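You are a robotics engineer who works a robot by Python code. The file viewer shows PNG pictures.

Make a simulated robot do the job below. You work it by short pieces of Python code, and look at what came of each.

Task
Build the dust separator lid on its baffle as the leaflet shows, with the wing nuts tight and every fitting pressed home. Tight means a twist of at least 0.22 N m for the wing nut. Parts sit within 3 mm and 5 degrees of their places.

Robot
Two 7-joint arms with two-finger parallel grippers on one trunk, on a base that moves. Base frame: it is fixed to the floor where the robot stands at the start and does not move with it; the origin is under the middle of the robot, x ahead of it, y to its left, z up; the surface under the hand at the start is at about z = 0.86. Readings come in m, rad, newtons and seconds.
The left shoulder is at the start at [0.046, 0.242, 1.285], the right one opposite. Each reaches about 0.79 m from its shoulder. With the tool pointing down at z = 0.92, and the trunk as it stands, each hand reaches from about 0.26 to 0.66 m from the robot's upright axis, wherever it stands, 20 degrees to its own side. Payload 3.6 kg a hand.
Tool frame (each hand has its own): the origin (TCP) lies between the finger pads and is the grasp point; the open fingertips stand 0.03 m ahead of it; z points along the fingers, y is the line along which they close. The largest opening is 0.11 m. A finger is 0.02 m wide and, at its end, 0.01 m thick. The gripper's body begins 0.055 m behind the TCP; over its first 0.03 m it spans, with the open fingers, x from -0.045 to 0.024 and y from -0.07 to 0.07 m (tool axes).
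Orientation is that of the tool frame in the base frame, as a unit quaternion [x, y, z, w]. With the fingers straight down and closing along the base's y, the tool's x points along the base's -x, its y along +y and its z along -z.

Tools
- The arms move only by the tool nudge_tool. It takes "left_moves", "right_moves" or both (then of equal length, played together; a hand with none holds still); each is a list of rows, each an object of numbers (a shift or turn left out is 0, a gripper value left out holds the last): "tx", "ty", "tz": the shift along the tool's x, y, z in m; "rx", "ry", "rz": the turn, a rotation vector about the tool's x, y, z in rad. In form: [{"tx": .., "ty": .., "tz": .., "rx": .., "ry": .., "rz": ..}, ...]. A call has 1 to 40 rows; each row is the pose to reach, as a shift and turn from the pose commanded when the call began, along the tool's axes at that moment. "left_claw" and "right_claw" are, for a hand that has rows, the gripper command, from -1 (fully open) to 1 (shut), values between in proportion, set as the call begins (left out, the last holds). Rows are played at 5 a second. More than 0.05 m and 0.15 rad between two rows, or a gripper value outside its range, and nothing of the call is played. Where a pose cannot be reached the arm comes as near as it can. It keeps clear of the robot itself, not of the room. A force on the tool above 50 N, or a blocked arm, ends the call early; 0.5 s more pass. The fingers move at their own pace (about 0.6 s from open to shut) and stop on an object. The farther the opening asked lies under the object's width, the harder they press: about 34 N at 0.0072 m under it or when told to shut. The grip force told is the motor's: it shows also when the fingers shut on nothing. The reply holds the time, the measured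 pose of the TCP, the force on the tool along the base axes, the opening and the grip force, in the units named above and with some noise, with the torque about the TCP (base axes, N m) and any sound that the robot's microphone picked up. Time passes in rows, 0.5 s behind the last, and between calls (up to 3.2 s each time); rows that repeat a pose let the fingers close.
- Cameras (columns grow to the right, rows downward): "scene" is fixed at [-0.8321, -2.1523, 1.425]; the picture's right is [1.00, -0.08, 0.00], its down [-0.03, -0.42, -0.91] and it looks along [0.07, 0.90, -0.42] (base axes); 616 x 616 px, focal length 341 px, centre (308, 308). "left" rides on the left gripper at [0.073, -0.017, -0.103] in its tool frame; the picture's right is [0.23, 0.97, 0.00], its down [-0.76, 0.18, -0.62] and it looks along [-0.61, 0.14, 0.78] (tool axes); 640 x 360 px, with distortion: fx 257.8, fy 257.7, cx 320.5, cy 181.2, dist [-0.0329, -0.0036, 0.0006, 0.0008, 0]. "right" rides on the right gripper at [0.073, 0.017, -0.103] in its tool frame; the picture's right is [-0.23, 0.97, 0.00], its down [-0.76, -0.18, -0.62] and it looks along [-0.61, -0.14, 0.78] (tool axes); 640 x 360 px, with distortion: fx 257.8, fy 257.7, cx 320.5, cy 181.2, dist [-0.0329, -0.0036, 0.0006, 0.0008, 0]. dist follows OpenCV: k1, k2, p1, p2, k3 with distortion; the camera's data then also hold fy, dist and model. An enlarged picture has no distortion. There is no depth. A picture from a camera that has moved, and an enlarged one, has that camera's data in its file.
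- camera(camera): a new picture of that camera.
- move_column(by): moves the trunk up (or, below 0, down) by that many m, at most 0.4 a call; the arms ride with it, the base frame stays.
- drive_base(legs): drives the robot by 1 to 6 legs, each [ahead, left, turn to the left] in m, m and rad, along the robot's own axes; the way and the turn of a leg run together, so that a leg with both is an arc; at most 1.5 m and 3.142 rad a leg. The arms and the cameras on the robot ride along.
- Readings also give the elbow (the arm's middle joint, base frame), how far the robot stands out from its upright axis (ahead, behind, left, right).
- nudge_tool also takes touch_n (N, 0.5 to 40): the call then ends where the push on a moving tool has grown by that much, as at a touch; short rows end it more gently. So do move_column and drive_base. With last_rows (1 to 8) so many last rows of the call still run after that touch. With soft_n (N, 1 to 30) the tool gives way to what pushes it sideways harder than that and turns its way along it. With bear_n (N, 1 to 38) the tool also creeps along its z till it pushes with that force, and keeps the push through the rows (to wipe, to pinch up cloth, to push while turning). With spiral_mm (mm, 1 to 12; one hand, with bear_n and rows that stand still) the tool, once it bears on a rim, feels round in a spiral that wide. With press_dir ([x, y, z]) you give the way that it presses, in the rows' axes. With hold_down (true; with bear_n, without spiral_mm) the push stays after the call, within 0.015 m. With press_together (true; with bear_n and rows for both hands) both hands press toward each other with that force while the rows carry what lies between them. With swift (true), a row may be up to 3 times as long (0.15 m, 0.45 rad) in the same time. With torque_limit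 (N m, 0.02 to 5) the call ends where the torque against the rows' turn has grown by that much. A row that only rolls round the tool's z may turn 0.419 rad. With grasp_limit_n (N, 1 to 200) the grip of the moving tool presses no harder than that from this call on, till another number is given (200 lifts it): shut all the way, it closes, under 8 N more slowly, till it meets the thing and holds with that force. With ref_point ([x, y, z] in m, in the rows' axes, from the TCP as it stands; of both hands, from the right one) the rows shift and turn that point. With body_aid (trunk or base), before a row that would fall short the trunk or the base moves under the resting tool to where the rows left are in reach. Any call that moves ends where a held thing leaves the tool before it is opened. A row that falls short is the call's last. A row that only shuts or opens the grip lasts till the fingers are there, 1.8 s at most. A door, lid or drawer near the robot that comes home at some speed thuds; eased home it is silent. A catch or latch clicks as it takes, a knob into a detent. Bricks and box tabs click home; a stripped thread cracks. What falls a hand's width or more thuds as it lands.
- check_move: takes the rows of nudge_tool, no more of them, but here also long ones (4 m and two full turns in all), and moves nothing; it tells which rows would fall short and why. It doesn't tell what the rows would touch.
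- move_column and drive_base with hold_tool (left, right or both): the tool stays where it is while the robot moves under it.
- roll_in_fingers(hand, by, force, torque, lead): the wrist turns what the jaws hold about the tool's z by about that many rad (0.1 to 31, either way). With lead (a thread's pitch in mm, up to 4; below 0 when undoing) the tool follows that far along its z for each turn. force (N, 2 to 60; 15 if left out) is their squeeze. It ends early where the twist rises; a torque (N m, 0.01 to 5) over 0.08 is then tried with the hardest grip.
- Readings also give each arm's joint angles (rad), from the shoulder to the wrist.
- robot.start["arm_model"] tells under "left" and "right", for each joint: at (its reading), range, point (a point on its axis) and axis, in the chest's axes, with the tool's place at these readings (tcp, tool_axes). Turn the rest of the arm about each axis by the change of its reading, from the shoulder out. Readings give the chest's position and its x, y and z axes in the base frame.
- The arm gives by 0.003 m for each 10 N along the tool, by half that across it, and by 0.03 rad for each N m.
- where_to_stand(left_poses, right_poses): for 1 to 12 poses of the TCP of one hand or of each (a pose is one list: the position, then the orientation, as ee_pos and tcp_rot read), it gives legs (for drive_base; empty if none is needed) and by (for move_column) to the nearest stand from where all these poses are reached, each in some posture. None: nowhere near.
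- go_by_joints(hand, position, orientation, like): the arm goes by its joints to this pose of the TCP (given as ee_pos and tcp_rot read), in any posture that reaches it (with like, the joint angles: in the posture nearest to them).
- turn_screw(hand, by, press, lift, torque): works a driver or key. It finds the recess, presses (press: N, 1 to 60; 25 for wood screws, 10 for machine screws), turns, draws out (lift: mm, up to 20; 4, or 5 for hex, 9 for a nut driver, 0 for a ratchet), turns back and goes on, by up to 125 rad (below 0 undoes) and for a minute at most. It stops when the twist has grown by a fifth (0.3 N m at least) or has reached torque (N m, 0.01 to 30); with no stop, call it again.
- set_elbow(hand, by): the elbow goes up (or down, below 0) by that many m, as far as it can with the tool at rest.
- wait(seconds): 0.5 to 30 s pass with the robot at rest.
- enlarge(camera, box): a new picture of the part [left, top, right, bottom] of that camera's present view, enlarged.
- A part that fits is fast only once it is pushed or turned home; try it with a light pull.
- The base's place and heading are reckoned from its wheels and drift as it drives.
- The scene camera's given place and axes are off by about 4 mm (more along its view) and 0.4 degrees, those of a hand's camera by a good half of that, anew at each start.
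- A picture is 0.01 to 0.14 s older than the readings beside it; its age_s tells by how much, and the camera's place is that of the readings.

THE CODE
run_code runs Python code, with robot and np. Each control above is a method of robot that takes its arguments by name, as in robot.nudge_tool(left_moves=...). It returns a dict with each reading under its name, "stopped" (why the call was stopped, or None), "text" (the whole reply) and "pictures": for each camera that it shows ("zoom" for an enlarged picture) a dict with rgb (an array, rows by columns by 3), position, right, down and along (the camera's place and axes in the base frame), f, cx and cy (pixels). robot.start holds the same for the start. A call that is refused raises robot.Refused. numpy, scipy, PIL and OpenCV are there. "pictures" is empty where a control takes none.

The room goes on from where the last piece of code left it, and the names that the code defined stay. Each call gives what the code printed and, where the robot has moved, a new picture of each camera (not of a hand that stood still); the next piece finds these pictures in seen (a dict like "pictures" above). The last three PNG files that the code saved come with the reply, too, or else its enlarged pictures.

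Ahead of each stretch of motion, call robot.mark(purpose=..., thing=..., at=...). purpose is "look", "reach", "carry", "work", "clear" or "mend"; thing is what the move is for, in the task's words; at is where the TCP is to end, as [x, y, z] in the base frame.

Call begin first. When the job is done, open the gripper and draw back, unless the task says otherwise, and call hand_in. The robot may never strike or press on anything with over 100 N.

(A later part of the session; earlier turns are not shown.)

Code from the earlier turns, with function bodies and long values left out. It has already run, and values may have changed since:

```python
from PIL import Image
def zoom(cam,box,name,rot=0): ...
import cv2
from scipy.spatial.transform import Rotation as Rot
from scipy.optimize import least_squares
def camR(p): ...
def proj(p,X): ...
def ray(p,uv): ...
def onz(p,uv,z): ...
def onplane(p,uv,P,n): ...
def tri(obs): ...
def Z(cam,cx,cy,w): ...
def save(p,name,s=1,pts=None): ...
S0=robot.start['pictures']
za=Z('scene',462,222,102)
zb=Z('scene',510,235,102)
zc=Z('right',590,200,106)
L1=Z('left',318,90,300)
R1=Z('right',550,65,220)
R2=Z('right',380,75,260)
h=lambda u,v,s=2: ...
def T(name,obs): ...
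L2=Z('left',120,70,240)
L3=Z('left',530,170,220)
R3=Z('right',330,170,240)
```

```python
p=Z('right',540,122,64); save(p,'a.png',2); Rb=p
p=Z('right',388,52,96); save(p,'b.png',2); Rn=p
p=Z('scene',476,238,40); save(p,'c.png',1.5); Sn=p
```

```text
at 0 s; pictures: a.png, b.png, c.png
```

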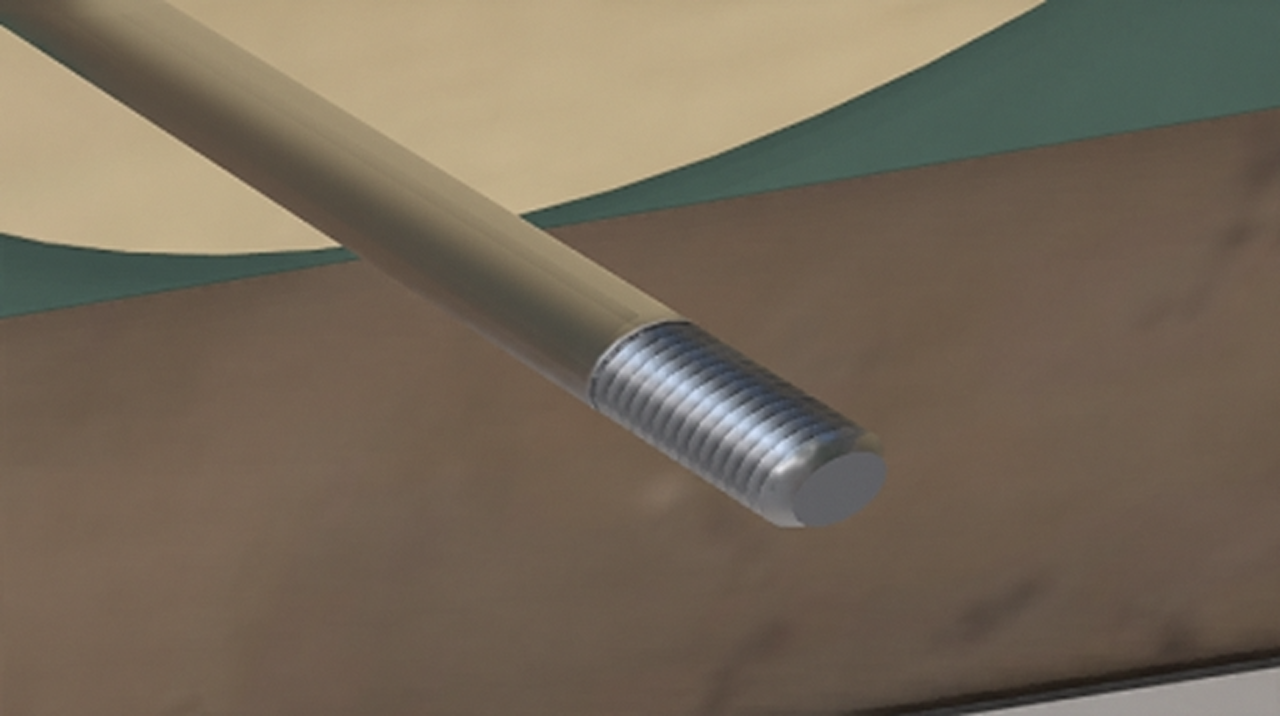

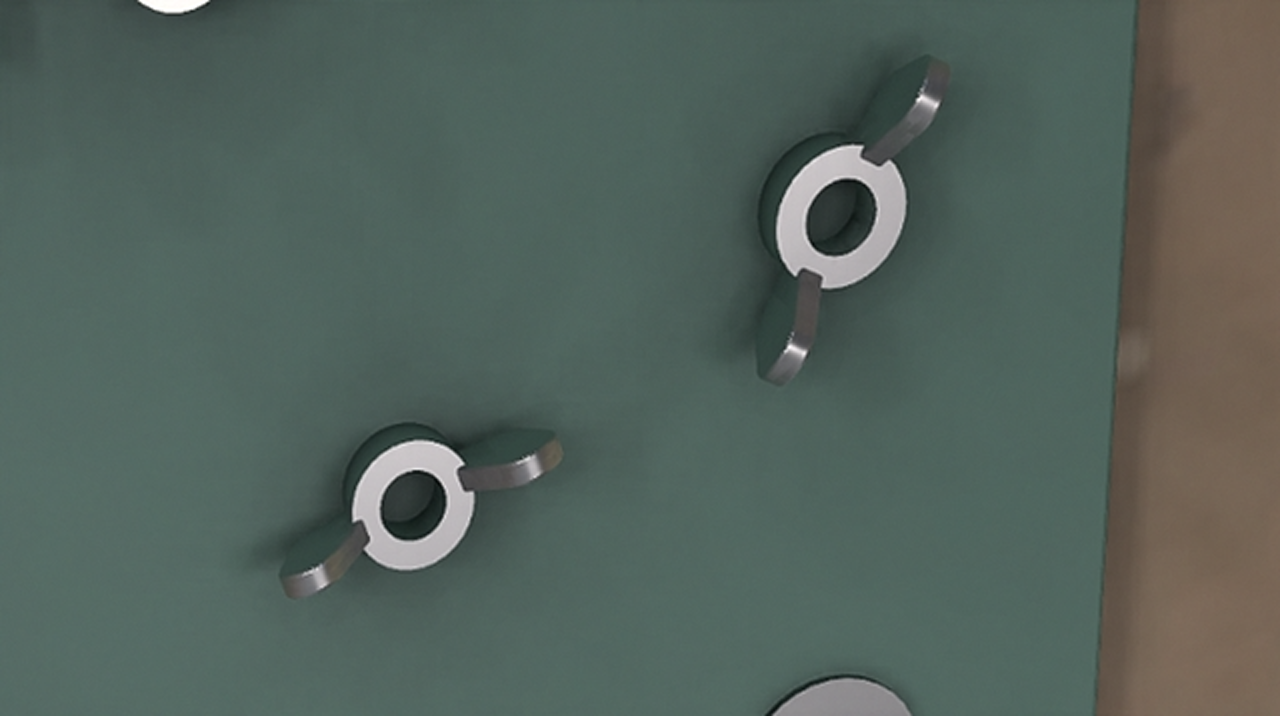

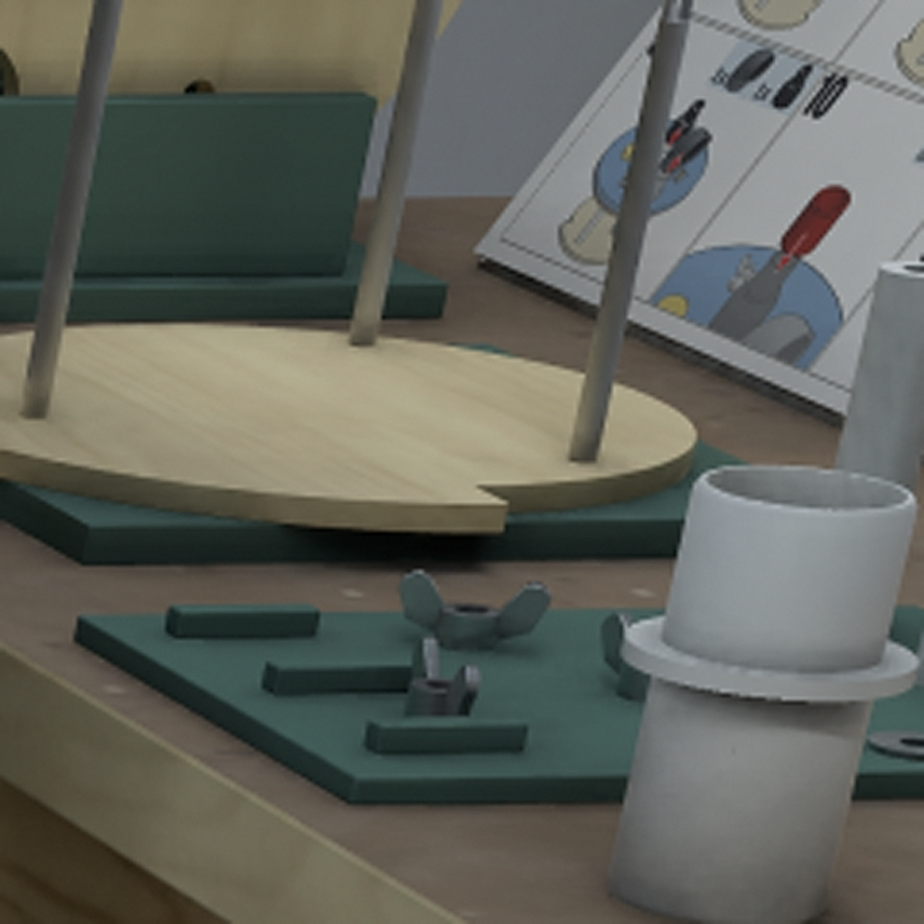

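```python
AM=robot.start['arm_model']
ST=dict(robot.start)
def fk_chest(hand,q):
    m=AM[hand]; R=np.eye(3); t=np.zeros(3); pts=[]; axs=[]
    for i in range(7):
        a=np.array(m['axis'][i]); a=a/np.linalg.norm(a); p=np.array(m['point'][i])
        pts.append(R@p+t); axs.append(R@a)
        Ri=Rot.from_rotvec(a*(q[i]-m['at'][i])).as_matrix(); ti=p-Ri@p
        t=R@ti+t; R=R@Ri
    return R@np.array(m['tcp'])+t, R@np.array(m['tool_axes']).T, np.array(pts), np.array(axs)
def chest(st=None):
    st=st or ST
    return np.array(st['chest position']), np.array(st['chest axes']).T
def fk(hand,q,ch=None):
    cp,cR=ch or chest()
    p,R,pts,axs=fk_chest(hand,q)
    return cR@p+cp, cR@R, pts@cR.T+cp, axs@cR.T
def ik(hand,P,R,q0,ch=None,w=1e-3,it=150):
    q=np.array(q0,float); rg=np.array(AM[hand]['range']); lo,hi=rg[:,0]+0.03,rg[:,1]-0.03
    for k in range(it):
        p,Rr,pts,axs=fk(hand,q,ch)
        e=np.r_[P-p,0.3*Rot.from_matrix(R@Rr.T).as_rotvec()]
        if np.linalg.norm(e)<2e-5: break
        J=np.vstack([np.cross(axs,p-pts).T,0.3*axs.T])
        free=np.ones(7,bool)
        for _ in range(3):
            Jf=J*free
            dq=Jf.T@np.linalg.solve(Jf@Jf.T+w*0.1*np.eye(6),e)
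            bad=((q<=lo+1e-9)&(dq<0))|((q>=hi-1e-9)&(dq>0))
            if not bad.any(): break
            free&=~bad
        m=np.abs(dq).max()
        if m>0.2: dq*=0.2/m
        q=np.clip(q+dq,lo,hi)
    return q,np.linalg.norm(e[:3]),np.linalg.norm(e[3:])/0.3
def Rdown(yaw=0.):
    return Rot.from_euler('z',yaw).as_matrix()@np.diag([-1.,1,-1])
def pose(hand,st=None):
    st=st or ST
    return np.array(st[hand+'_ee_pos']),Rot.from_quat(st[hand+'_tcp_rot']).as_matrix()
for hd in ('left','right'):
    p,R,pts,axs=fk(hd,ST[hd+'_joint angles']); print(p,pose(hd)[0]); print(pts)
def row(P0,R0,P,R):
    t=R0.T@(np.array(P)-P0); r=Rot.from_matrix(R0.T@R).as_rotvec()
    return dict(tx=float(t[0]),ty=float(t[1]),tz=float(t[2]),rx=float(r[0]),ry=float(r[1]),rz=float(r[2]))
sp=[T('s2',[(L2,h(715,488)),(R2,h(669,649))]),T('s3',[(L2,h(493,435)),(R2,h(495,678))])]
print(onz(L2,h(925,539),sp[0][2]))
print(tri([(L1,h(394,582)),(Rb,h(838,489))]))
for hd in ('right','left'):
  for name,P in dict(A=(0.372,0.138,1.12),B=(0.505,0.070,1.12),C=(0.517,0.223,1.12),Al=(0.372,0.138,1.0),Bl=(0.505,0.070,1.0),Cl=(0.517,0.223,1.0),s1=(0.5,-0.08,0.97),s3=(0.5,-0.19,0.97),w1=(0.46,-0.083,0.9),w3=(0.45,-0.2,0.9),el=(0.76,-0.14,0.93),cuff=(0.79,-0.31,0.9),gp=(0.64,-0.1,0.98)).items():
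    q,e1,e2=ik(hd,np.array(P),Rdown(0),ST[hd+'_joint angles'])
    print(hd,name,q.round(2),round(e1,4),round(e2,3))
```

```text
[0.3903 0.1286 1.2236] [0.3914 0.1299 1.2223]
[[0.0455 0.1732 1.2856]
 [0.0455 0.2413 1.2856]
 [0.1175 0.2962 1.3092]
 [0.3014 0.4007 1.3708]
 [0.348  0.3185 1.3908]
 [0.3904 0.1287 1.4136]
 [0.3904 0.1287 1.3586]]
[ 0.3519 -0.2119  1.2405] [ 0.3534 -0.2119  1.2397]
[[ 0.0455 -0.1741  1.2856]
 [ 0.0455 -0.2422  1.2856]
 [ 0.099  -0.3163  1.3054]
 [ 0.2445 -0.4718  1.3624]
 [ 0.2959 -0.3954  1.3917]
 [ 0.352  -0.2118  1.4305]
 [ 0.352  -0.2118  1.3754]]
s2 [ 0.4981 -0.1322  0.9725] [1.0855 1.0855]
s3 [ 0.4962 -0.1921  0.9721] [0.9116 0.9116]
[ 0.4992 -0.0724  0.9725]
(array([0.5007, 0.0714, 1.0357]), array([0.0017, 0.0017]))
right A [ 1.71 -0.2  -1.56  1.37 -2.14  1.93 -2.19] 0.0 0.0
right B [ 1.72 -0.12 -1.61  0.99 -2.1   1.91 -2.65] 0.0 0.0
right C [ 1.64 -0.37 -1.45  0.76 -2.25  1.83 -2.57] 0.0624 0.139
right Al [ 1.45 -0.21 -1.68  1.32 -2.28  1.76 -2.13] 0.0 0.0
right Bl [ 1.48 -0.15 -1.65  0.92 -2.19  1.72 -2.59] 0.0 0.0
right Cl [ 1.4  -0.37 -1.49  0.71 -2.36  1.66 -2.5 ] 0.0708 0.138
right s1 [ 1.43  0.33 -1.65  1.39 -2.25  1.66 -2.56] 0.0 0.0
right s3 [ 1.43  0.62 -1.66  1.53 -2.22  1.62 -2.69] 0.0 0.0
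right w1 [ 1.29  0.36 -1.69  1.47 -2.34  1.54 -2.43] 0.0 0.0
right w3 [ 1.28  0.69 -1.7   1.65 -2.32  1.48 -2.54] 0.0 0.0
right el [ 1.47  0.04 -1.95  0.44 -1.74  1.21 -2.97] 0.0993 0.254
right cuff [ 1.47  0.29 -2.08  0.51 -1.66  1.03 -2.97] 0.1223 0.367
right gp [ 1.61 -0.   -2.17  0.59 -1.5   1.38 -2.97] 0.0195 0.073
left A [ 1.74  0.7  -1.6   2.13 -2.1   1.9  -2.32] 0.0 0.0
left B [ 1.75  0.33 -1.65  1.43 -2.06  1.87 -2.64] 0.0 0.0
left C [ 1.78  0.69 -1.7   1.54 -2.06  1.86 -2.9 ] 0.0 0.0
left Al [ 1.5   0.68 -1.73  2.08 -2.31  1.69 -2.23] 0.0 0.0
left Bl [ 1.52  0.31 -1.69  1.38 -2.16  1.67 -2.55] 0.0 0.0
left Cl [ 1.53  0.67 -1.71  1.49 -2.12  1.62 -2.79] 0.0 0.0
left s1 [ 1.44 -0.19 -1.7   0.85 -2.15  1.64 -2.56] 0.0 0.0
left s3 [ 1.34 -0.37 -1.5   0.69 -2.41  1.67 -2.54] 0.0455 0.085
left w1 [ 1.29 -0.17 -1.74  0.94 -2.24  1.53 -2.41] 0.0 0.0
left w3 [ 1.2  -0.37 -1.6   0.76 -2.42  1.55 -2.38] 0.0433 0.078
left el [ 1.45 -0.37 -2.09  0.12 -1.36  1.33 -2.97] 0.1892 0.272
left cuff [ 1.35 -0.37 -1.6   0.4  -2.11  1.06 -2.57] 0.2737 0.448
left gp [ 1.4  -0.37 -1.26  0.28 -2.49  1.58 -2.97] 0.0687 0.134
at 0 s; pictures: none, as the robot has not moved
```

```python
def pq(P,R): return [float(x) for x in P]+[float(x) for x in Rot.from_matrix(R).as_quat()]
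def cm(hd,poses,st=None):
    P0,R0=pose(hd,st)
    r=robot.check_move(**{hd+'_moves':[row(P0,R0,P,R) for P,R in poses]})
    return r['text']
print(cm('right',[((0.517,0.223,1.15),Rdown(0.6))]))
print(cm('right',[((0.76,-0.14,0.93),Rdown(0))]))
print(cm('right',[((0.79,-0.31,0.9),Rdown(0))]))
print(cm('right',[((0.64,-0.1,0.98),Rdown(0))]))
print(cm('left',[((0.4992,-0.0724,1.1),Rdown(0)),((0.4992,-0.0724,0.97),Rdown(0))]))
print(cm('left',[((0.46,-0.083,0.9),Rdown(0))]))
print(robot.where_to_stand(right_poses=[pq((0.76,-0.14,0.93),Rdown(0)),pq((0.79,-0.31,0.9),Rdown(0)),pq((0.46,0.144,1.15),Rdown(0))])['text'])
print(robot.where_to_stand(right_poses=[pq((0.517,0.223,1.15),Rdown(0)),pq((0.5,-0.19,0.97),Rdown(0)),pq((0.372,0.138,1.0),Rdown(0)),pq((0.33,-0.19,0.9),Rdown(0))])['text'])
save(Z('scene',440,290,200),'a.png',1.5)
```

```text
right hand would fall short: row 1 (row 1: joint 7 at its end (1 is at the shoulder); short by 0.123 m and 0.157 rad; no clear posture reaches the last pose from here; it does with the base 0.0 m ahead and 0.2 to the left; with body_aid the robot looks for a place from which the rows are in reach)
right hand would fall short: row 1 (row 1: joint 7 at its end (1 is at the shoulder); short by 0.199 m and 0.017 rad; no clear posture reaches the last pose from here; it does with the base 0.1 m ahead and 0.0 to the left and the trunk moved by -0.3; with body_aid the robot looks for a place from which the rows are in reach)
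right hand would fall short: row 1 (row 1: joint 7 at its end (1 is at the shoulder); short by 0.281 m and 0.0 rad; no clear posture reaches the last pose from here; it does with the base 0.1 m ahead and 0.0 to the left and the trunk moved by -0.3; with body_aid the robot looks for a place from which the rows are in reach)
right hand would fall short: row 1 (row 1: joint 7 at its end (1 is at the shoulder); short by 0.041 m and 0.0 rad; the last pose is in reach with the trunk moved by -0.05 m; with body_aid the robot looks for a place from which the rows are in reach)
every row is in reach
every row is in reach
legs: [[0.0, -0.15, 0.0], [0.0, 0.0, 1.047]]
by: -0.2
legs: [[0.075, 0.225, 0.0]]
by: 0.0
at 0 s; pictures: scene, a.png
```

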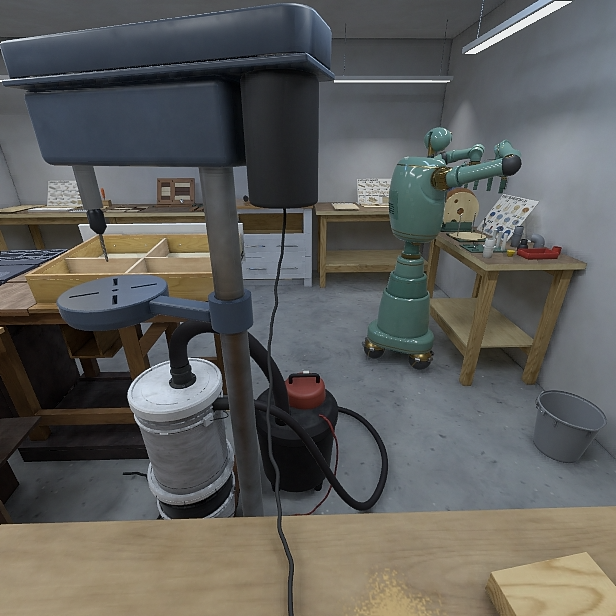

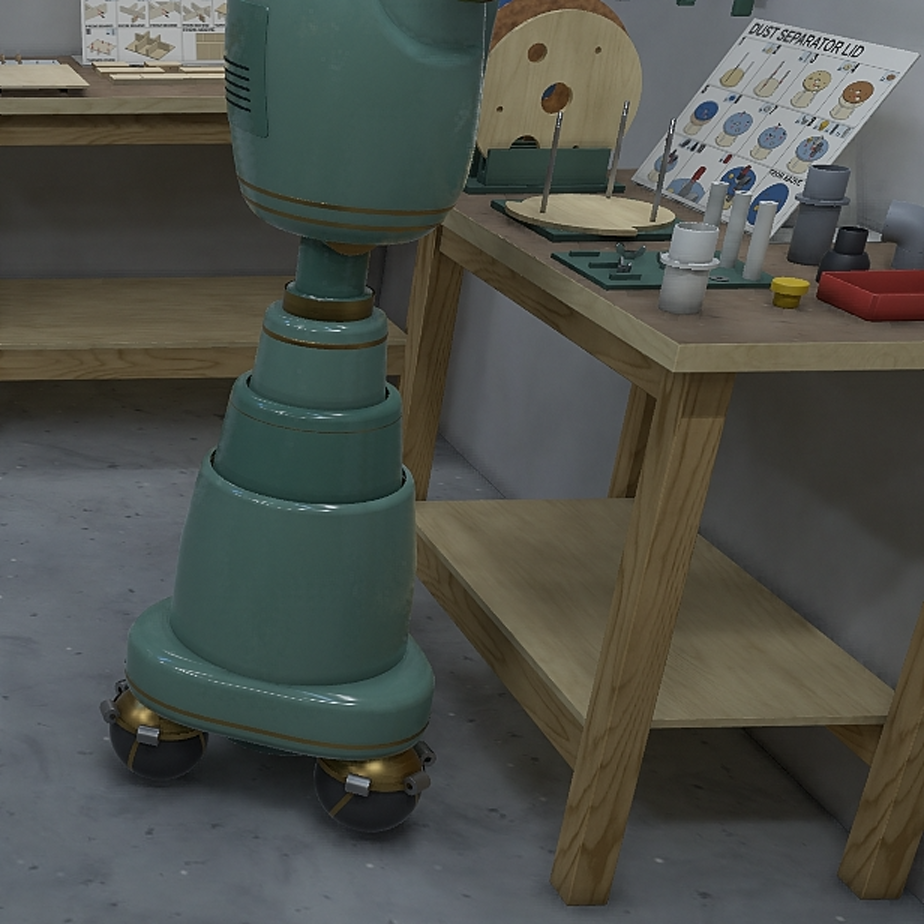

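```python
for i in range(4):
    r=robot.camera(camera='right'); p=r['pictures']['right']
    print(list(r.keys()),p['position'],p['along'],p['right'],p['age_s'], r['text'])
r=robot.enlarge(camera='right',box=[200,0,400,112]); print(r.keys()); p=r['pictures']['zoom']; print(repr(p['position'].tolist()),p['along'].tolist())
print(robot.start['text'])
```

```text
['stopped', 'text', 'taken', 'pictures'] [ 0.2819 -0.1946  1.3428] [ 0.6073 -0.1417 -0.7818] [ 0.2271  0.9738 -0.0001] 0.028 taken
['stopped', 'text', 'taken', 'pictures'] [ 0.2819 -0.1946  1.3428] [ 0.6073 -0.1417 -0.7818] [ 0.2271  0.9738 -0.0001] 0.028 taken
['stopped', 'text', 'taken', 'pictures'] [ 0.2819 -0.1946  1.3428] [ 0.6073 -0.1417 -0.7818] [ 0.2271  0.9738 -0.0001] 0.028 taken
['stopped', 'text', 'taken', 'pictures'] [ 0.2819 -0.1946  1.3428] [ 0.6073 -0.1417 -0.7818] [ 0.2271  0.9738 -0.0001] 0.028 taken
dict_keys(['stopped', 'text', '3.06 times; it has an f, cx and cy of its own', 'pictures'])
[0.2819, -0.1946, 1.3428] [0.6073, -0.1417, -0.7818]
time_s: 0.0
left_ee_pos: [0.3914, 0.1299, 1.2223]
left_tcp_rot: [0.0, 1.0, 0.0, -0.001]
left_wrist_force: [-0.1, -0.6, -0.4]
left_moment: [-0.01, 0.0, 0.03]
left_width: 0.11
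left_finger_force: 0.0
left_joint angles: [1.96, 0.627, -1.524, 1.953, -1.951, 2.082, -2.494]
left_elbow: [0.3026, 0.4008, 1.3707]
right_ee_pos: [0.3534, -0.2119, 1.2397]
right_tcp_rot: [0.001, 1.0, 0.0, -0.001]
right_wrist_force: [0.4, 0.2, 0.6]
right_moment: [0.0, -0.01, -0.02]
right_width: 0.1099
right_finger_force: 0.2
right_joint angles: [1.998, 0.915, -1.468, 2.138, -1.96, 2.213, -2.651]
right_elbow: [0.2432, -0.4711, 1.3604]
trunk travel left (down, up): [-0.4, 0.363]
robot x, y, heading: [-0.001, 0.0036, 0.001]
stands out: [0.449, 0.281, 0.462, 0.536]
chest position: [0.0261, -0.0005, 1.2868]
chest axes: [[0.9973, 0.0, -0.0733], [0.0, 1.0, 0.0], [0.0733, 0.0, 0.9973]]
at 0 s; pictures: 040_zoom.png
```

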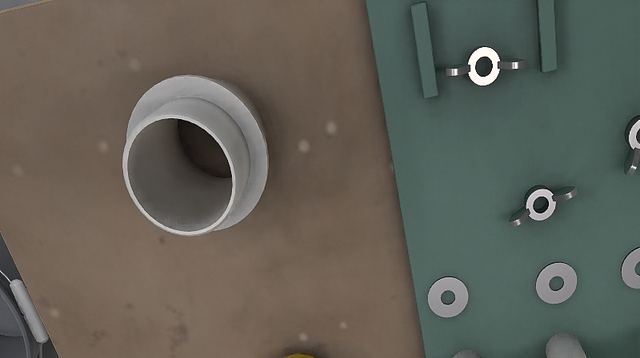

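```python
from scipy.ndimage import map_coordinates, gaussian_filter, gaussian_filter1d
def rect(p,C,half,res,ex=(0,-1,0),ey=(-1,0,0)):
    # image right = ex, image down = ey
    hx,hy=(half,half) if np.isscalar(half) else half
    a=np.arange(-hx,hx+1e-9,res); b=np.arange(-hy,hy+1e-9,res)
    A,B=np.meshgrid(a,b)
    X=np.array(C)+A[...,None]*np.array(ex)+B[...,None]*np.array(ey)
    uv=proj(p,X.reshape(-1,3)).reshape(A.shape+(2,)).astype(np.float32)-0.5
    dep=(X-p['position'])@p['along']; uv[dep<0.02]=-100
    return cv2.remap(p['rgb'],uv[...,0],uv[...,1],cv2.INTER_CUBIC)
CUR={k:v for k,v in S0.items()}
def look(cam):
    CUR[cam]=robot.camera(camera=cam)['pictures'][cam]; return CUR[cam]
def ZX(cam,X,size,minw=None):
    # zoom on 3D point X so that about `size` metres fit in the height
    p=CUR[cam]; uv=proj(p,X)[0]; dep=np.dot(np.array(X)-p['position'],p['along'])
    W,H=(616,616) if cam=='scene' else (640,360)
    if dep<0.02 or not(0<=uv[0]<W and 0<=uv[1]<H): return None
    dist=np.linalg.norm(np.array(X)-p['position'])
    w=max(size*p['f']/dep*(dist/dep)**.5*W/H, minw or W/6.)
    return Z(cam,uv[0],uv[1],min(w,W))
o1=rect(S0['right'],(0.55,0.0,0.866),(0.55,0.33),0.001)
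o2=rect(S0['left'],(0.55,0.0,0.866),(0.55,0.33),0.001)
def grid(o):
    o=o.copy()
    for y in np.arange(-0.5,0.51,0.1):
        u=int(round((0.55-y)/0.001)); cv2.line(o,(u,0),(u,8),(255,255,0),1); cv2.putText(o,'%.1f'%y,(u-12,20),0,0.4,(255,255,0))
    for x in np.arange(0.3,0.81,0.1):
        v=int(round((0.88-x)/0.001)); cv2.line(o,(0,v),(8,v),(255,255,0),1); cv2.putText(o,'%.1f'%x,(10,v+4),0,0.4,(255,255,0))
    return o
save(grid(o1),'a.png');save(grid(o2),'b.png')
```

```text
at 0 s; pictures: a.png, b.png
```

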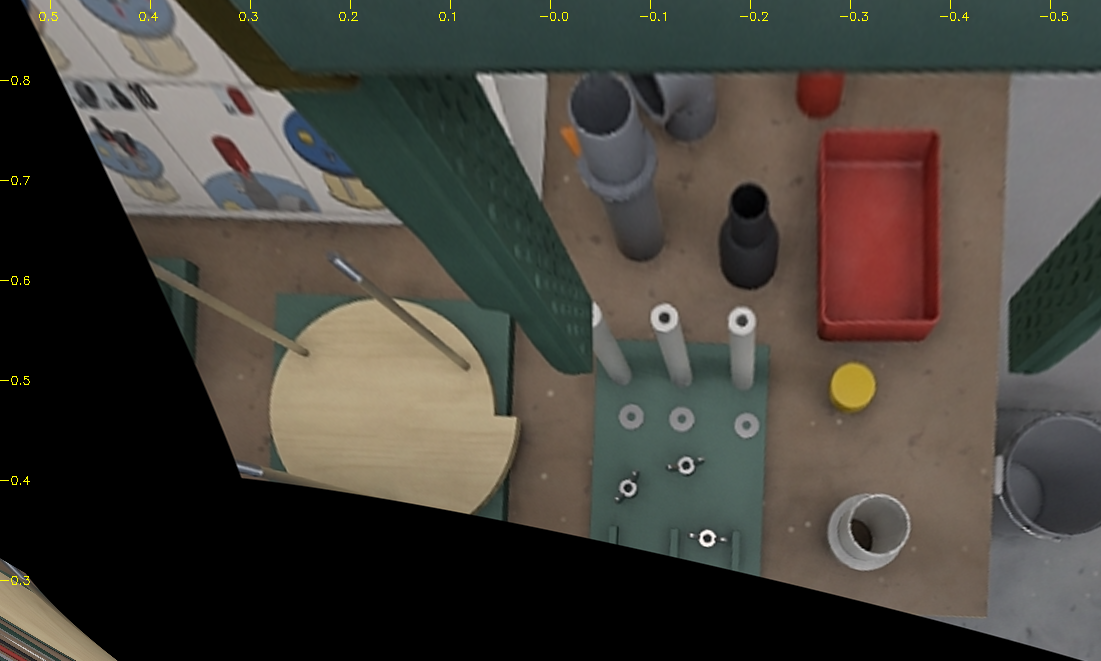

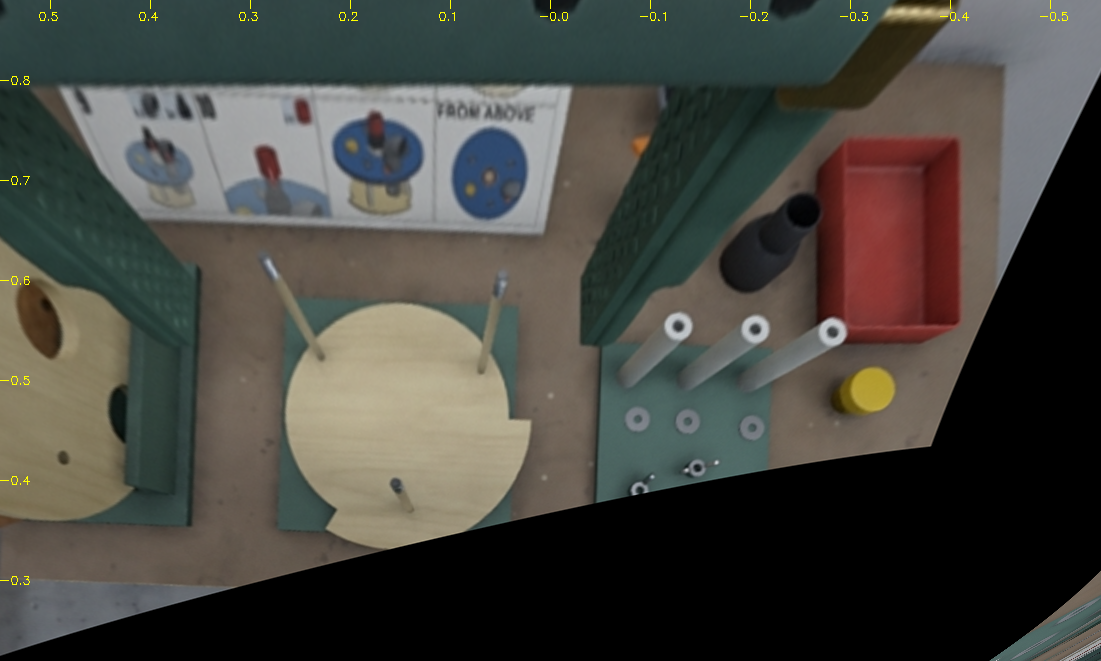

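```python
def samp(p,X,gray=True):
    uv=proj(p,X.reshape(-1,3))-0.5
    im=p['rgb'].astype(float)
    out=np.stack([map_coordinates(im[...,c],[uv[:,1],uv[:,0]],order=1,mode='constant',cval=np.nan) for c in range(3)],-1)
    return out.reshape(X.shape[:-1]+(3,))
def basis(n):
    n=np.array(n,float); n/=np.linalg.norm(n)
    a=np.array([1.,0,0]) if abs(n[0])<0.9 else np.array([0,1.,0])
    e1=a-n*np.dot(a,n); e1/=np.linalg.norm(e1); return e1,np.cross(n,e1),n
def fitcirc(p,C,r,sign=-1,n=(0,0,1),search=0.004,win=0.0008,ang=None,chan=(1/3,1/3,1/3),fixr=False,tol=0.00012):
    # sign=-1: darker outside; +1 brighter outside; 0: any
    e1,e2,n=basis(n); C=np.array(C,float)
    th=np.linspace(0,2*np.pi,90,endpoint=False) if ang is None else np.array(ang)
    D=np.cos(th)[:,None]*e1+np.sin(th)[:,None]*e2
    def G(X):
        s=samp(p,X); return s@np.array(chan) if sign!=0 else s
    if search>0:
        g=np.arange(-search,search+1e-9,max(search/14,0.0002)); A,B=np.meshgrid(g,g)
        Cs=C+A.reshape(-1,1)*e1+B.reshape(-1,1)*e2
        dd=max(0.0005,search/10)
        d=G(Cs[:,None]+D[None,::2]*(r+dd))-G(Cs[:,None]+D[None,::2]*(r-dd))
        d=np.linalg.norm(d,axis=-1) if sign==0 else d*sign
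        d=np.nan_to_num(d); sc=(np.sign(d)*np.sqrt(np.abs(d))).mean(1); C=Cs[np.argmax(sc)]
    rr=r
    for it in range(3):
        w=win*(1 if it==0 else 0.7); s=np.linspace(-1.5*w,1.5*w,61)
        prof=G(C+D[:,None]*(rr+s)[None,:,None])
        d=gaussian_filter1d(prof,3,axis=1,order=1)
        d=np.linalg.norm(d,axis=-1) if sign==0 else d*sign
        ok=np.isfinite(d).all(1); d=np.nan_to_num(d); d[:,:10]=0; d[:,-10:]=0
        k=d.argmax(1); mx=d.max(1); ok&=(k>10)&(k<50)&(mx>0.3*np.percentile(mx,60))
        if ok.sum()<8: return None
        i=np.arange(len(k)); k=np.clip(k,1,59); den=d[i,k-1]-2*d[i,k]+d[i,k+1]; off=0.5*(d[i,k-1]-d[i,k+1])/np.where(den==0,1,den)
        rad=rr+s[k]+off*(s[1]-s[0]); xy=np.stack([rad*np.cos(th),rad*np.sin(th)],1)[ok]
        f=lambda v:np.hypot(xy[:,0]-v[0],xy[:,1]-v[1])-(r if fixr else v[2])
        o=least_squares(f,[0,0,rr],loss='cauchy',f_scale=tol,x_scale=1e-3)
        C=C+o.x[0]*e1+o.x[1]*e2; rr=r if fixr else o.x[2]
    res=f(o.x); inl=(np.abs(res)<tol*1.7).sum()/len(th)
    return dict(C=C,r=rr,q=inl,e1=e1,e2=e2)
def fitspot(p,C,search=0.004):
    res=0.0002; im=rect(p,C,0.012,res).astype(float).mean(2)
    g=gaussian_filter(im,7)-gaussian_filter(im,16); n=im.shape[0]//2; m=int(search/res)
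    sub=g[n-m:n+m+1,n-m:n+m+1]; v,u=np.unravel_index(sub.argmax(),sub.shape)
    if min(u,v)==0 or max(u,v)==2*m: return None
    v+=n-m;u+=n-m
    du=0.5*(g[v,u-1]-g[v,u+1])/(g[v,u-1]-2*g[v,u]+g[v,u+1]); dv=0.5*(g[v-1,u]-g[v+1,u])/(g[v-1,u]-2*g[v,u]+g[v+1,u])
    return dict(C=np.array(C)+np.array([-(v+dv-n)*res,-(u+du-n)*res,0]),r=0.003,q=float(g[v,u]),e1=np.array([1.,0,0]),e2=np.array([0,1.,0]))
def tile(p,C,half,fit=None,label='',px=200):
    res=2*half/(px-1); im=rect(p,C,half,res)[:px,:px]; im=np.ascontiguousarray(im)
    if im.shape[0]<px: im=cv2.resize(im,(px,px))
    if fit:
        for t in np.linspace(0,2*np.pi,16,endpoint=False):
            X=fit['C']+fit['r']*(np.cos(t)*fit['e1']+np.sin(t)*fit['e2'])-C
            cv2.circle(im,(int(round(px/2-.5-X[1]/res)),int(round(px/2-.5-X[0]/res))),1,(255,0,255),-1)
    cv2.putText(im,label,(2,12),0,0.42,(255,255,0)); return im
def sheet(tiles,name,cols=7):
    if not tiles: return
    cols=min(cols,len(tiles))
    while len(tiles)%cols: tiles=tiles+[np.zeros_like(tiles[0])]
    save(np.vstack([np.hstack(tiles[i:i+cols]) for i in range(0,len(tiles),cols)]),name)
LM={}
def addlm(n,X,kind,r=0,sign=-1): LM[n]=dict(X=np.array(X,float),kind=kind,r=r,sign=sign,on=True)
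addlm('W1',(0.4587,-0.0832,0.8753),'c',0.012);addlm('W2',(0.456,-0.1335,0.8753),'c',0.012);addlm('W3',(0.4505,-0.1975,0.8753),'c',0.012)
addlm('S1',(0.4992,-0.0724,0.9725),'c',0.0108);addlm('S2',(0.4981,-0.1322,0.9725),'c',0.0108);addlm('S3',(0.4962,-0.1921,0.9725),'c',0.0108)
addlm('N1',onz(R2,h(742,206),0.8815),'c',0.0085);addlm('N2',onz(R2,h(584,313),0.8815),'c',0.0085);addlm('N3',onz(R2,h(498,102),0.8815),'c',0.0085)
addlm('A',onz(L1,h(710,183),1.0357),'c',0.003,0);addlm('B',onz(L1,h(394,582),1.0357),'c',0.003,0);addlm('C',onz(L1,h(837,700),1.0357),'c',0.003,0)
for n,xy in dict(P1=(0.403,0.006),P2=(0.485,-0.0006),P3=(0.5,0.306),P4=(0.699,-0.017),P5=(0.351,-0.24),P6=(0.356,-0.257),P7=(0.458,-0.288),P8=(0.456,-0.264)).items(): addlm(n,xy+(0.867,),'s')
VIEWS=[]
def observe(cam,names=None,search=0.004,name='obs.png',skip=()):
    p0=look(cam); ob={}; tiles=[]
    for n,l in LM.items():
        if (names is not None and n not in names) or not l['on'] or n in skip: continue
        X=l['X']; Xa=app(cam,p0,X)
        if hidden(cam,p0,X): continue
        p=ZX(cam,Xa,max(0.035,l['r']*3))
        if p is None: continue
        f=fitcirc(p,Xa,l['r'],l['sign'],search=search,win=0.0008 if l['r']>0.004 else 0.0005) if l['kind']=='c' else fitspot(p,Xa,search)
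        tiles.append(tile(p,Xa,max(l['r']*1.6,0.008),f,n+(' q%.2f r%.2f'%(f['q'],f['r']*1000) if f else ' none')))
        if f and ((l['kind']=='c' and f['q']>0.5) or (l['kind']=='s' and f['q']>1.5)):
            c=camR(p)@(f['C']-p['position']); ob[n]=c[:2]/c[2]
    VIEWS.append(dict(cam=cam,pos=np.array(p0['position']),R=Rot.from_matrix(camR(p0).T).as_matrix(),ob=ob,epoch=EPOCH))
    sheet(tiles,name); print('view',len(VIEWS)-1,cam,list(ob))
    return VIEWS[-1]
EPOCH=0
CAL={'left':np.zeros(6),'right':np.zeros(6)}
def cal(cam,p):
    # picture with corrected pose
    if cam=='scene': return p
    Rn=Rot.from_matrix(camR(p).T).as_matrix(); R=Rn@Rot.from_rotvec(CAL[cam][3:]).as_matrix()
    q=dict(p); q['position']=np.array(p['position'])+Rn@CAL[cam][:3]; q['right'],q['down'],q['along']=R.T; return q
def app(cam,p,X):
    # where the uncorrected camera would see X
    q=cal(cam,p); c=camR(q)@(np.array(X)-q['position']); d=np.linalg.solve(camR(p),c)
    return p['position']+d*(X[2]-p['position'][2])/d[2] if abs(d[2])>0.25*np.linalg.norm(d) else p['position']+d
def hidden(cam,p,X):
    u,v=proj(p,X)[0]
    if cam=='left': return v>205+(u-130)*0.125 and 45<u<545 or v>290
    return v>250-(u-130)*0.125 and 90<u<600 or v>290
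observe('right',name='a.png');observe('left',name='b.png')
```

```text
view 0 right ['W1', 'W2', 'W3', 'S2', 'S3', 'N1', 'N2', 'N3', 'B', 'P1', 'P2', 'P3', 'P4', 'P5', 'P6', 'P7', 'P8']
view 1 left ['W1', 'W2', 'W3', 'S1', 'S2', 'S3', 'N1', 'N2', 'A', 'B', 'C', 'P1', 'P2', 'P3', 'P4', 'P7']
at 0 s; pictures: a.png, b.png
```

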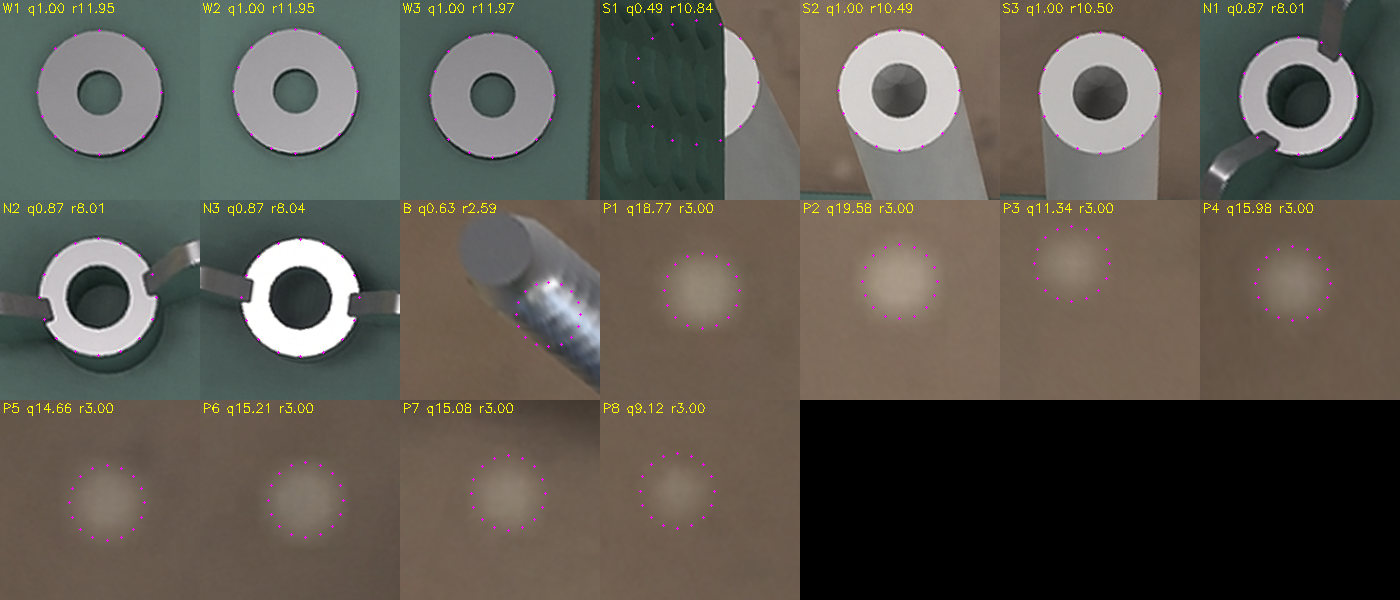

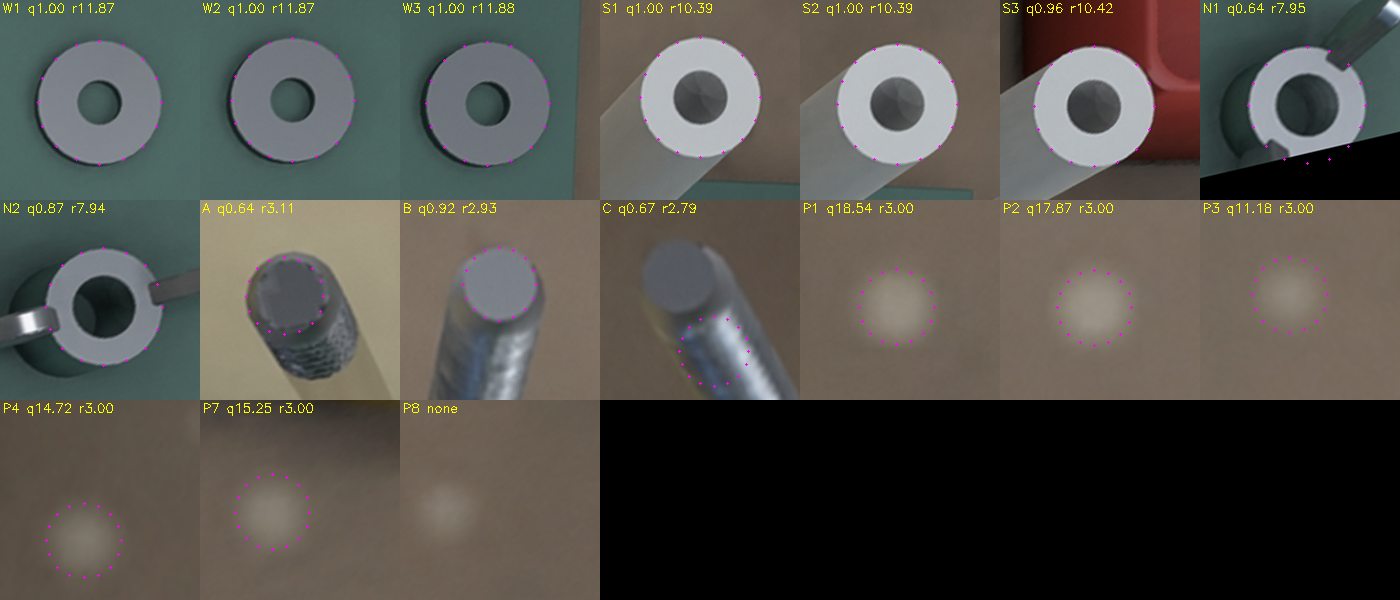

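```python
def fitrod(p,C,search=0.006):
    res=0.0001; half=search+0.005
    im=rect(p,C,half,res).astype(np.float32); n=im.shape[0]//2
    im=cv2.GaussianBlur(im,(0,0),1.2)
    yy,xx=np.mgrid[-40:41,-40:41]; rr=np.hypot(xx,yy)
    K=(rr<=25).astype(np.float32); K/=K.sum()
    m=cv2.filter2D(im,-1,K); v=(cv2.filter2D(im*im,-1,K)-m*m).sum(2); sd=np.sqrt(np.maximum(v,0))
    K2=((rr>=33)&(rr<=38)).astype(np.float32); K2/=K2.sum()
    out=np.sqrt(np.maximum((cv2.filter2D(im*im,-1,K2)-2*m*cv2.filter2D(im,-1,K2)+m*m).sum(2),0))
    col=np.abs(m[...,0]-m[...,2])/(m.mean(2)+5)
    sc=out/(sd+3)*(col<0.2)
    k=int(search/res); sub=sc[n-k:n+k+1,n-k:n+k+1]; v,u=np.unravel_index(sub.argmax(),sub.shape)
    C1=np.array(C)+np.array([-(v-k)*res,-(u-k)*res,0])
    f=fitcirc(p,C1,0.003,0,search=0,win=0.0004,fixr=True)
    if f and sub.max()<2: f['q']=0.
    return f
for n in 'ABC': LM[n]['kind']='r'
for n in ('S1','S2','S3'): LM[n]['r']=0.0105
for n in ('N1','N2','N3'): LM[n]['r']=0.008
def observe(cam,names=None,search=0.004,name='obs.png',skip=()):
    p0=look(cam); ob={}; tiles=[]; pics={}
    for n,l in LM.items():
        if (names is not None and n not in names) or not l['on'] or n in skip: continue
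        X=l['X']; Xa=app(cam,p0,X)
        if hidden(cam,p0,X): continue
        p=ZX(cam,Xa,max(0.035,l['r']*3))
        if p is None: continue
        pics[n]=p
        f=fitcirc(p,Xa,l['r'],l['sign'],search=search) if l['kind']=='c' else fitrod(p,Xa,search*1.5) if l['kind']=='r' else fitspot(p,Xa,search)
        good=f and ((l['kind'] in 'cr' and f['q']>0.55) or (l['kind']=='s' and f['q']>5))
        tiles.append(tile(p,Xa,max(l['r']*1.6,0.008),f if good else None,n+(' q%.2f r%.2f'%(f['q'],f['r']*1000) if f else ' none'),px=160))
        if good:
            c=camR(p)@(f['C']-p['position']); ob[n]=c[:2]/c[2]
    VIEWS.append(dict(cam=cam,pos=np.array(p0['position']),R=Rot.from_matrix(camR(p0).T).as_matrix(),ob=ob,epoch=EPOCH,pics=pics,full=p0))
    if name: sheet(tiles,name,8)
    print('view',len(VIEWS)-1,cam,list(ob))
    return VIEWS[-1]
def BA(sp=0.0002,sr=0.0004,verbose=True,views=None):
    V=[v for v in (views or VIEWS) if v['ob']]
    names=[n for n in LM if any(n in v['ob'] for v in V)]; ix={n:i for i,n in enumerate(names)}
    X0=np.array([LM[n]['X'] for n in names]); nv=len(V)
    x0=np.r_[CAL['left'],CAL['right'],X0.ravel(),np.zeros(6*nv)]
    groups=[[n for n in names if n[0]==c] for c in 'WSNP']+[[n for n in names if n in 'ABC']]
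    def f(x,det=False):
        c={'left':x[:6],'right':x[6:12]}; X=x[12:12+X0.size].reshape(-1,3); D=x[12+X0.size:].reshape(-1,6); r=[]; info=[]
        for v,d in zip(V,D):
            e=c[v['cam']]+d; pos=v['pos']+v['R']@e[:3]; R=v['R']@Rot.from_rotvec(e[3:]).as_matrix()
            ns=list(v['ob']); cc=(X[[ix[n] for n in ns]]-pos)@R
            err=(cc[:,:2]/cc[:,2:]-np.array([v['ob'][n] for n in ns]))*cc[:,2:]*(cc[:,2:]/np.linalg.norm(cc,axis=1,keepdims=True))
            sg=np.array([0.00025 if LM[n]['kind']!='c' else 0.0001 for n in ns])[:,None]
            e2=err/sg; r.append((e2/(1+(e2**2).sum(1,keepdims=True)/9)**0.35).ravel()); info.append((ns,np.linalg.norm(err,axis=1)))
        if det: return info,D
        r+=[x[0:3]/0.0025,x[3:6]/0.004,x[6:9]/0.0025,x[9:12]/0.004,(D[:,:3]/sp).ravel(),(D[:,3:]/sr).ravel(),((X-X0)/0.05).ravel()]
        for g in groups:
            if len(g)>1: z=X[[ix[n] for n in g],2]; r.append((z-z.mean())/0.0002)
        return np.concatenate(r)
    o=least_squares(f,x0,x_scale=1e-3,max_nfev=30)
    x=o.x; CAL['left']=x[:6].copy(); CAL['right']=x[6:12].copy()
    cov=np.linalg.inv(o.jac.T@o.jac); sd=np.sqrt(np.diag(cov))
    for n in names: LM[n]['X']=x[12+3*ix[n]:15+3*ix[n]].copy(); LM[n]['sd']=sd[12+3*ix[n]:15+3*ix[n]]
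    if verbose:
        print('cost',o.cost); print('L',CAL['left']*1000,sd[:6]*1000); print('R',CAL['right']*1000,sd[6:12]*1000)
        info,D=f(x,True)
        for v,(ns,e),d in list(zip(V,info,D))[-6:]: print(v['cam'],'rms %.2f'%(1000*np.sqrt((e**2).mean())),{n:round(1000*a,2) for n,a in zip(ns,e) if a>0.0004},(d*1000).round(2))
        for n in names:
            if LM[n]['on'] and n[0]!='P' or n=='P1': print(n,LM[n]['X'],(LM[n]['sd']*1000).round(2))
VIEWS.clear()
observe('right',name='a.png');observe('left',name='b.png'); BA()
```

```text
view 0 right ['W1', 'W2', 'W3', 'S2', 'S3', 'N1', 'N2', 'N3', 'B', 'P1', 'P2', 'P3', 'P4', 'P5', 'P6', 'P7', 'P8']
view 1 left ['W1', 'W2', 'W3', 'S1', 'S2', 'S3', 'N1', 'N2', 'A', 'B', 'C', 'P1', 'P2', 'P3', 'P4', 'P7']
cost 1.665990797704079
L [ 0.2411  0.8593 -1.7212 -0.5911 -0.5636  0.876 ] [2.3165 1.8608 1.8319 2.2205 2.4008 2.4864]
R [-0.0701 -0.8142  1.8049  2.7183  1.3955  0.2517] [2.3537 1.8303 1.8139 2.1588 2.2447 2.4477]
right rms 0.03 {} [-0.   -0.01  0.01  0.03  0.01  0.  ]
left rms 0.03 {} [ 0.    0.01 -0.01 -0.01 -0.01  0.01]
W1 [ 0.458  -0.0832  0.8768] [2.58 1.98 5.06]
W2 [ 0.4557 -0.1323  0.8767] [2.58 2.15 5.07]
W3 [ 0.4494 -0.1953  0.8768] [2.56 2.51 5.07]
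S1 [ 0.4995 -0.0728  0.9739] [2.81 1.93 4.11]
S2 [ 0.4971 -0.1321  0.9739] [2.8  2.12 4.1 ]
S3 [ 0.4948 -0.1915  0.9739] [2.8  2.46 4.11]
N1 [ 0.387  -0.082   0.8845] [2.17 1.94 4.96]
N2 [ 0.4085 -0.1375  0.8846] [2.29 2.15 4.97]
N3 [ 0.3387 -0.1579  0.8846] [2.03 2.24 4.97]
A [0.3692 0.1397 1.0351] [2.04 2.65 3.55]
B [0.5013 0.0713 1.0351] [2.82 2.24 3.54]
C [0.5141 0.2242 1.0351] [3.03 3.43 3.55]
P1 [0.4025 0.0059 0.8669] [2.26 2.   5.21]
at 0 s; pictures: a.png, b.png
```

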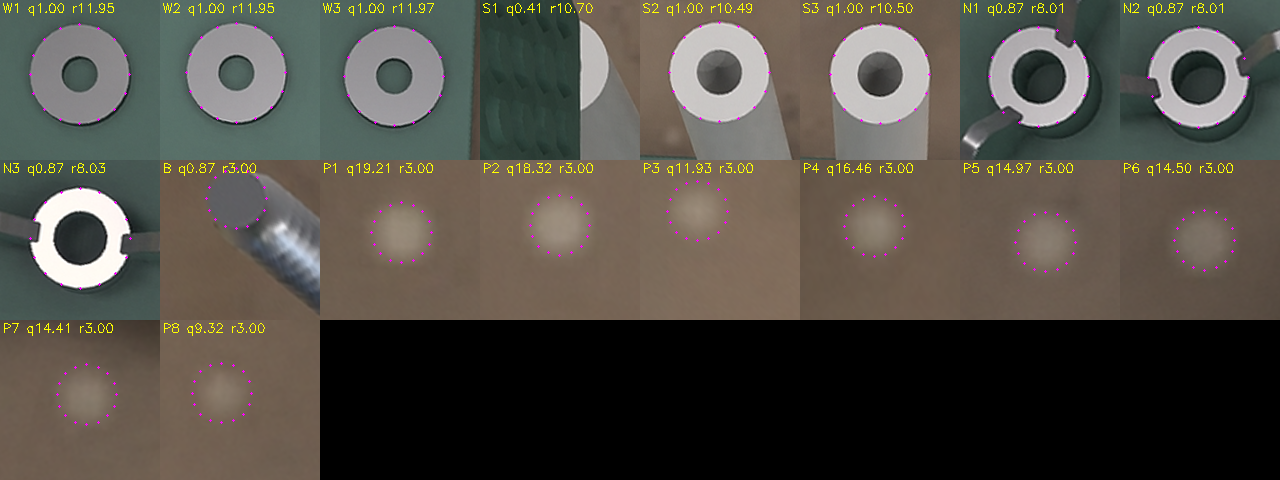

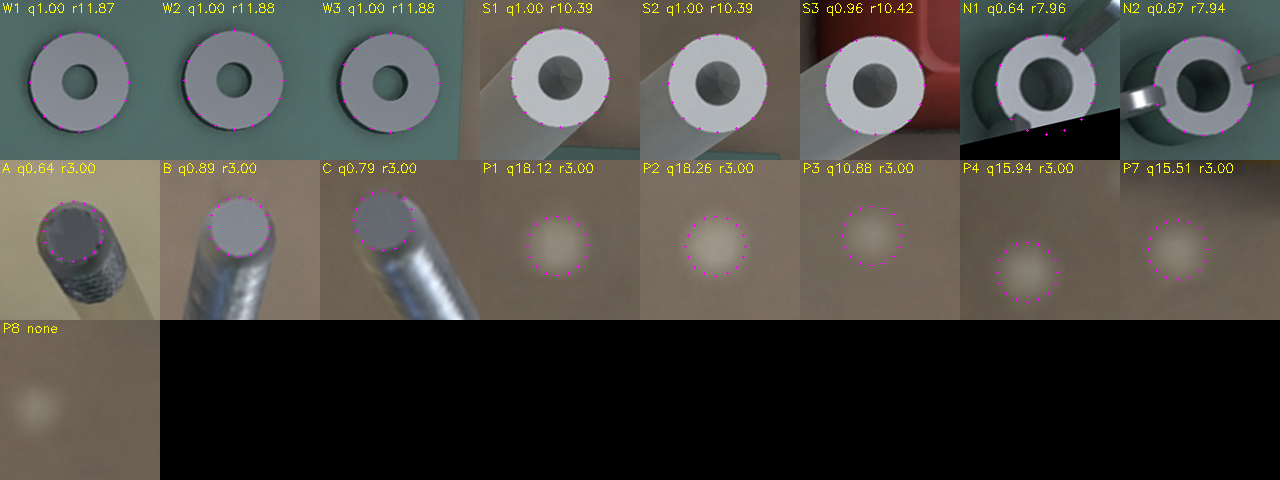

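```python
MOUNT={}
for hd,sy in (('left',-1),('right',1)):
    Rm=Rdown(0).T@Rot.from_matrix(camR(S0[hd]).T).as_matrix()
    print(hd,Rm.T)
def nomR(sy):
    r=np.array([-0.227*sy,0.9739,0]); a=np.array([-0.6072,-0.1415*sy,0.7818]); r/=np.linalg.norm(r); a-=r*np.dot(a,r); a/=np.linalg.norm(a)
    return np.array([r,np.cross(a,r),a]).T
MOUNT={'left':(np.array([0.073,-0.017,-0.103]),nomR(-1)),'right':(np.array([0.073,0.017,-0.103]),nomR(1))}
def toolpose(hd,p=None):
    p=p or CUR[hd]; Rc=Rot.from_matrix(camR(p).T).as_matrix(); R=Rc@MOUNT[hd][1].T
    return np.array(p['position'])-R@MOUNT[hd][0],R
for hd in ('left','right'):
    P,R=toolpose(hd); print(hd,P,Rot.from_matrix(R@Rdown(0).T).as_rotvec())
P,R=toolpose('right')
ims=[]
for s in (-1,1):
    X=P+R@np.array([0,s*0.055,0.015]); p=ZX('right',X,0.06)
    pts=proj(p,[P+R@np.array([x,s*y,z]) for x in (-0.01,0.01) for y in (0.055,0.065) for z in (0.03,0.02,0.01,0)])
    save(p,'a.png' if s<0 else 'b.png',1.6,pts)
save(Z('scene',485,180,50),'c.png',1.4)
```

```text
left [[ 0.227   0.9739 -0.0001]
 [-0.7617  0.1775 -0.6231]
 [-0.6068  0.1416  0.7821]]
right [[-0.2271  0.9739  0.0001]
 [-0.7614 -0.1775 -0.6236]
 [-0.6073 -0.1417  0.7818]]
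left [0.3914 0.1294 1.2236] [0.     0.0005 0.    ]
right [ 0.3549 -0.2116  1.2398] [-0.0001 -0.0001 -0.0001]
at 0 s; pictures: a.png, b.png, c.png
```

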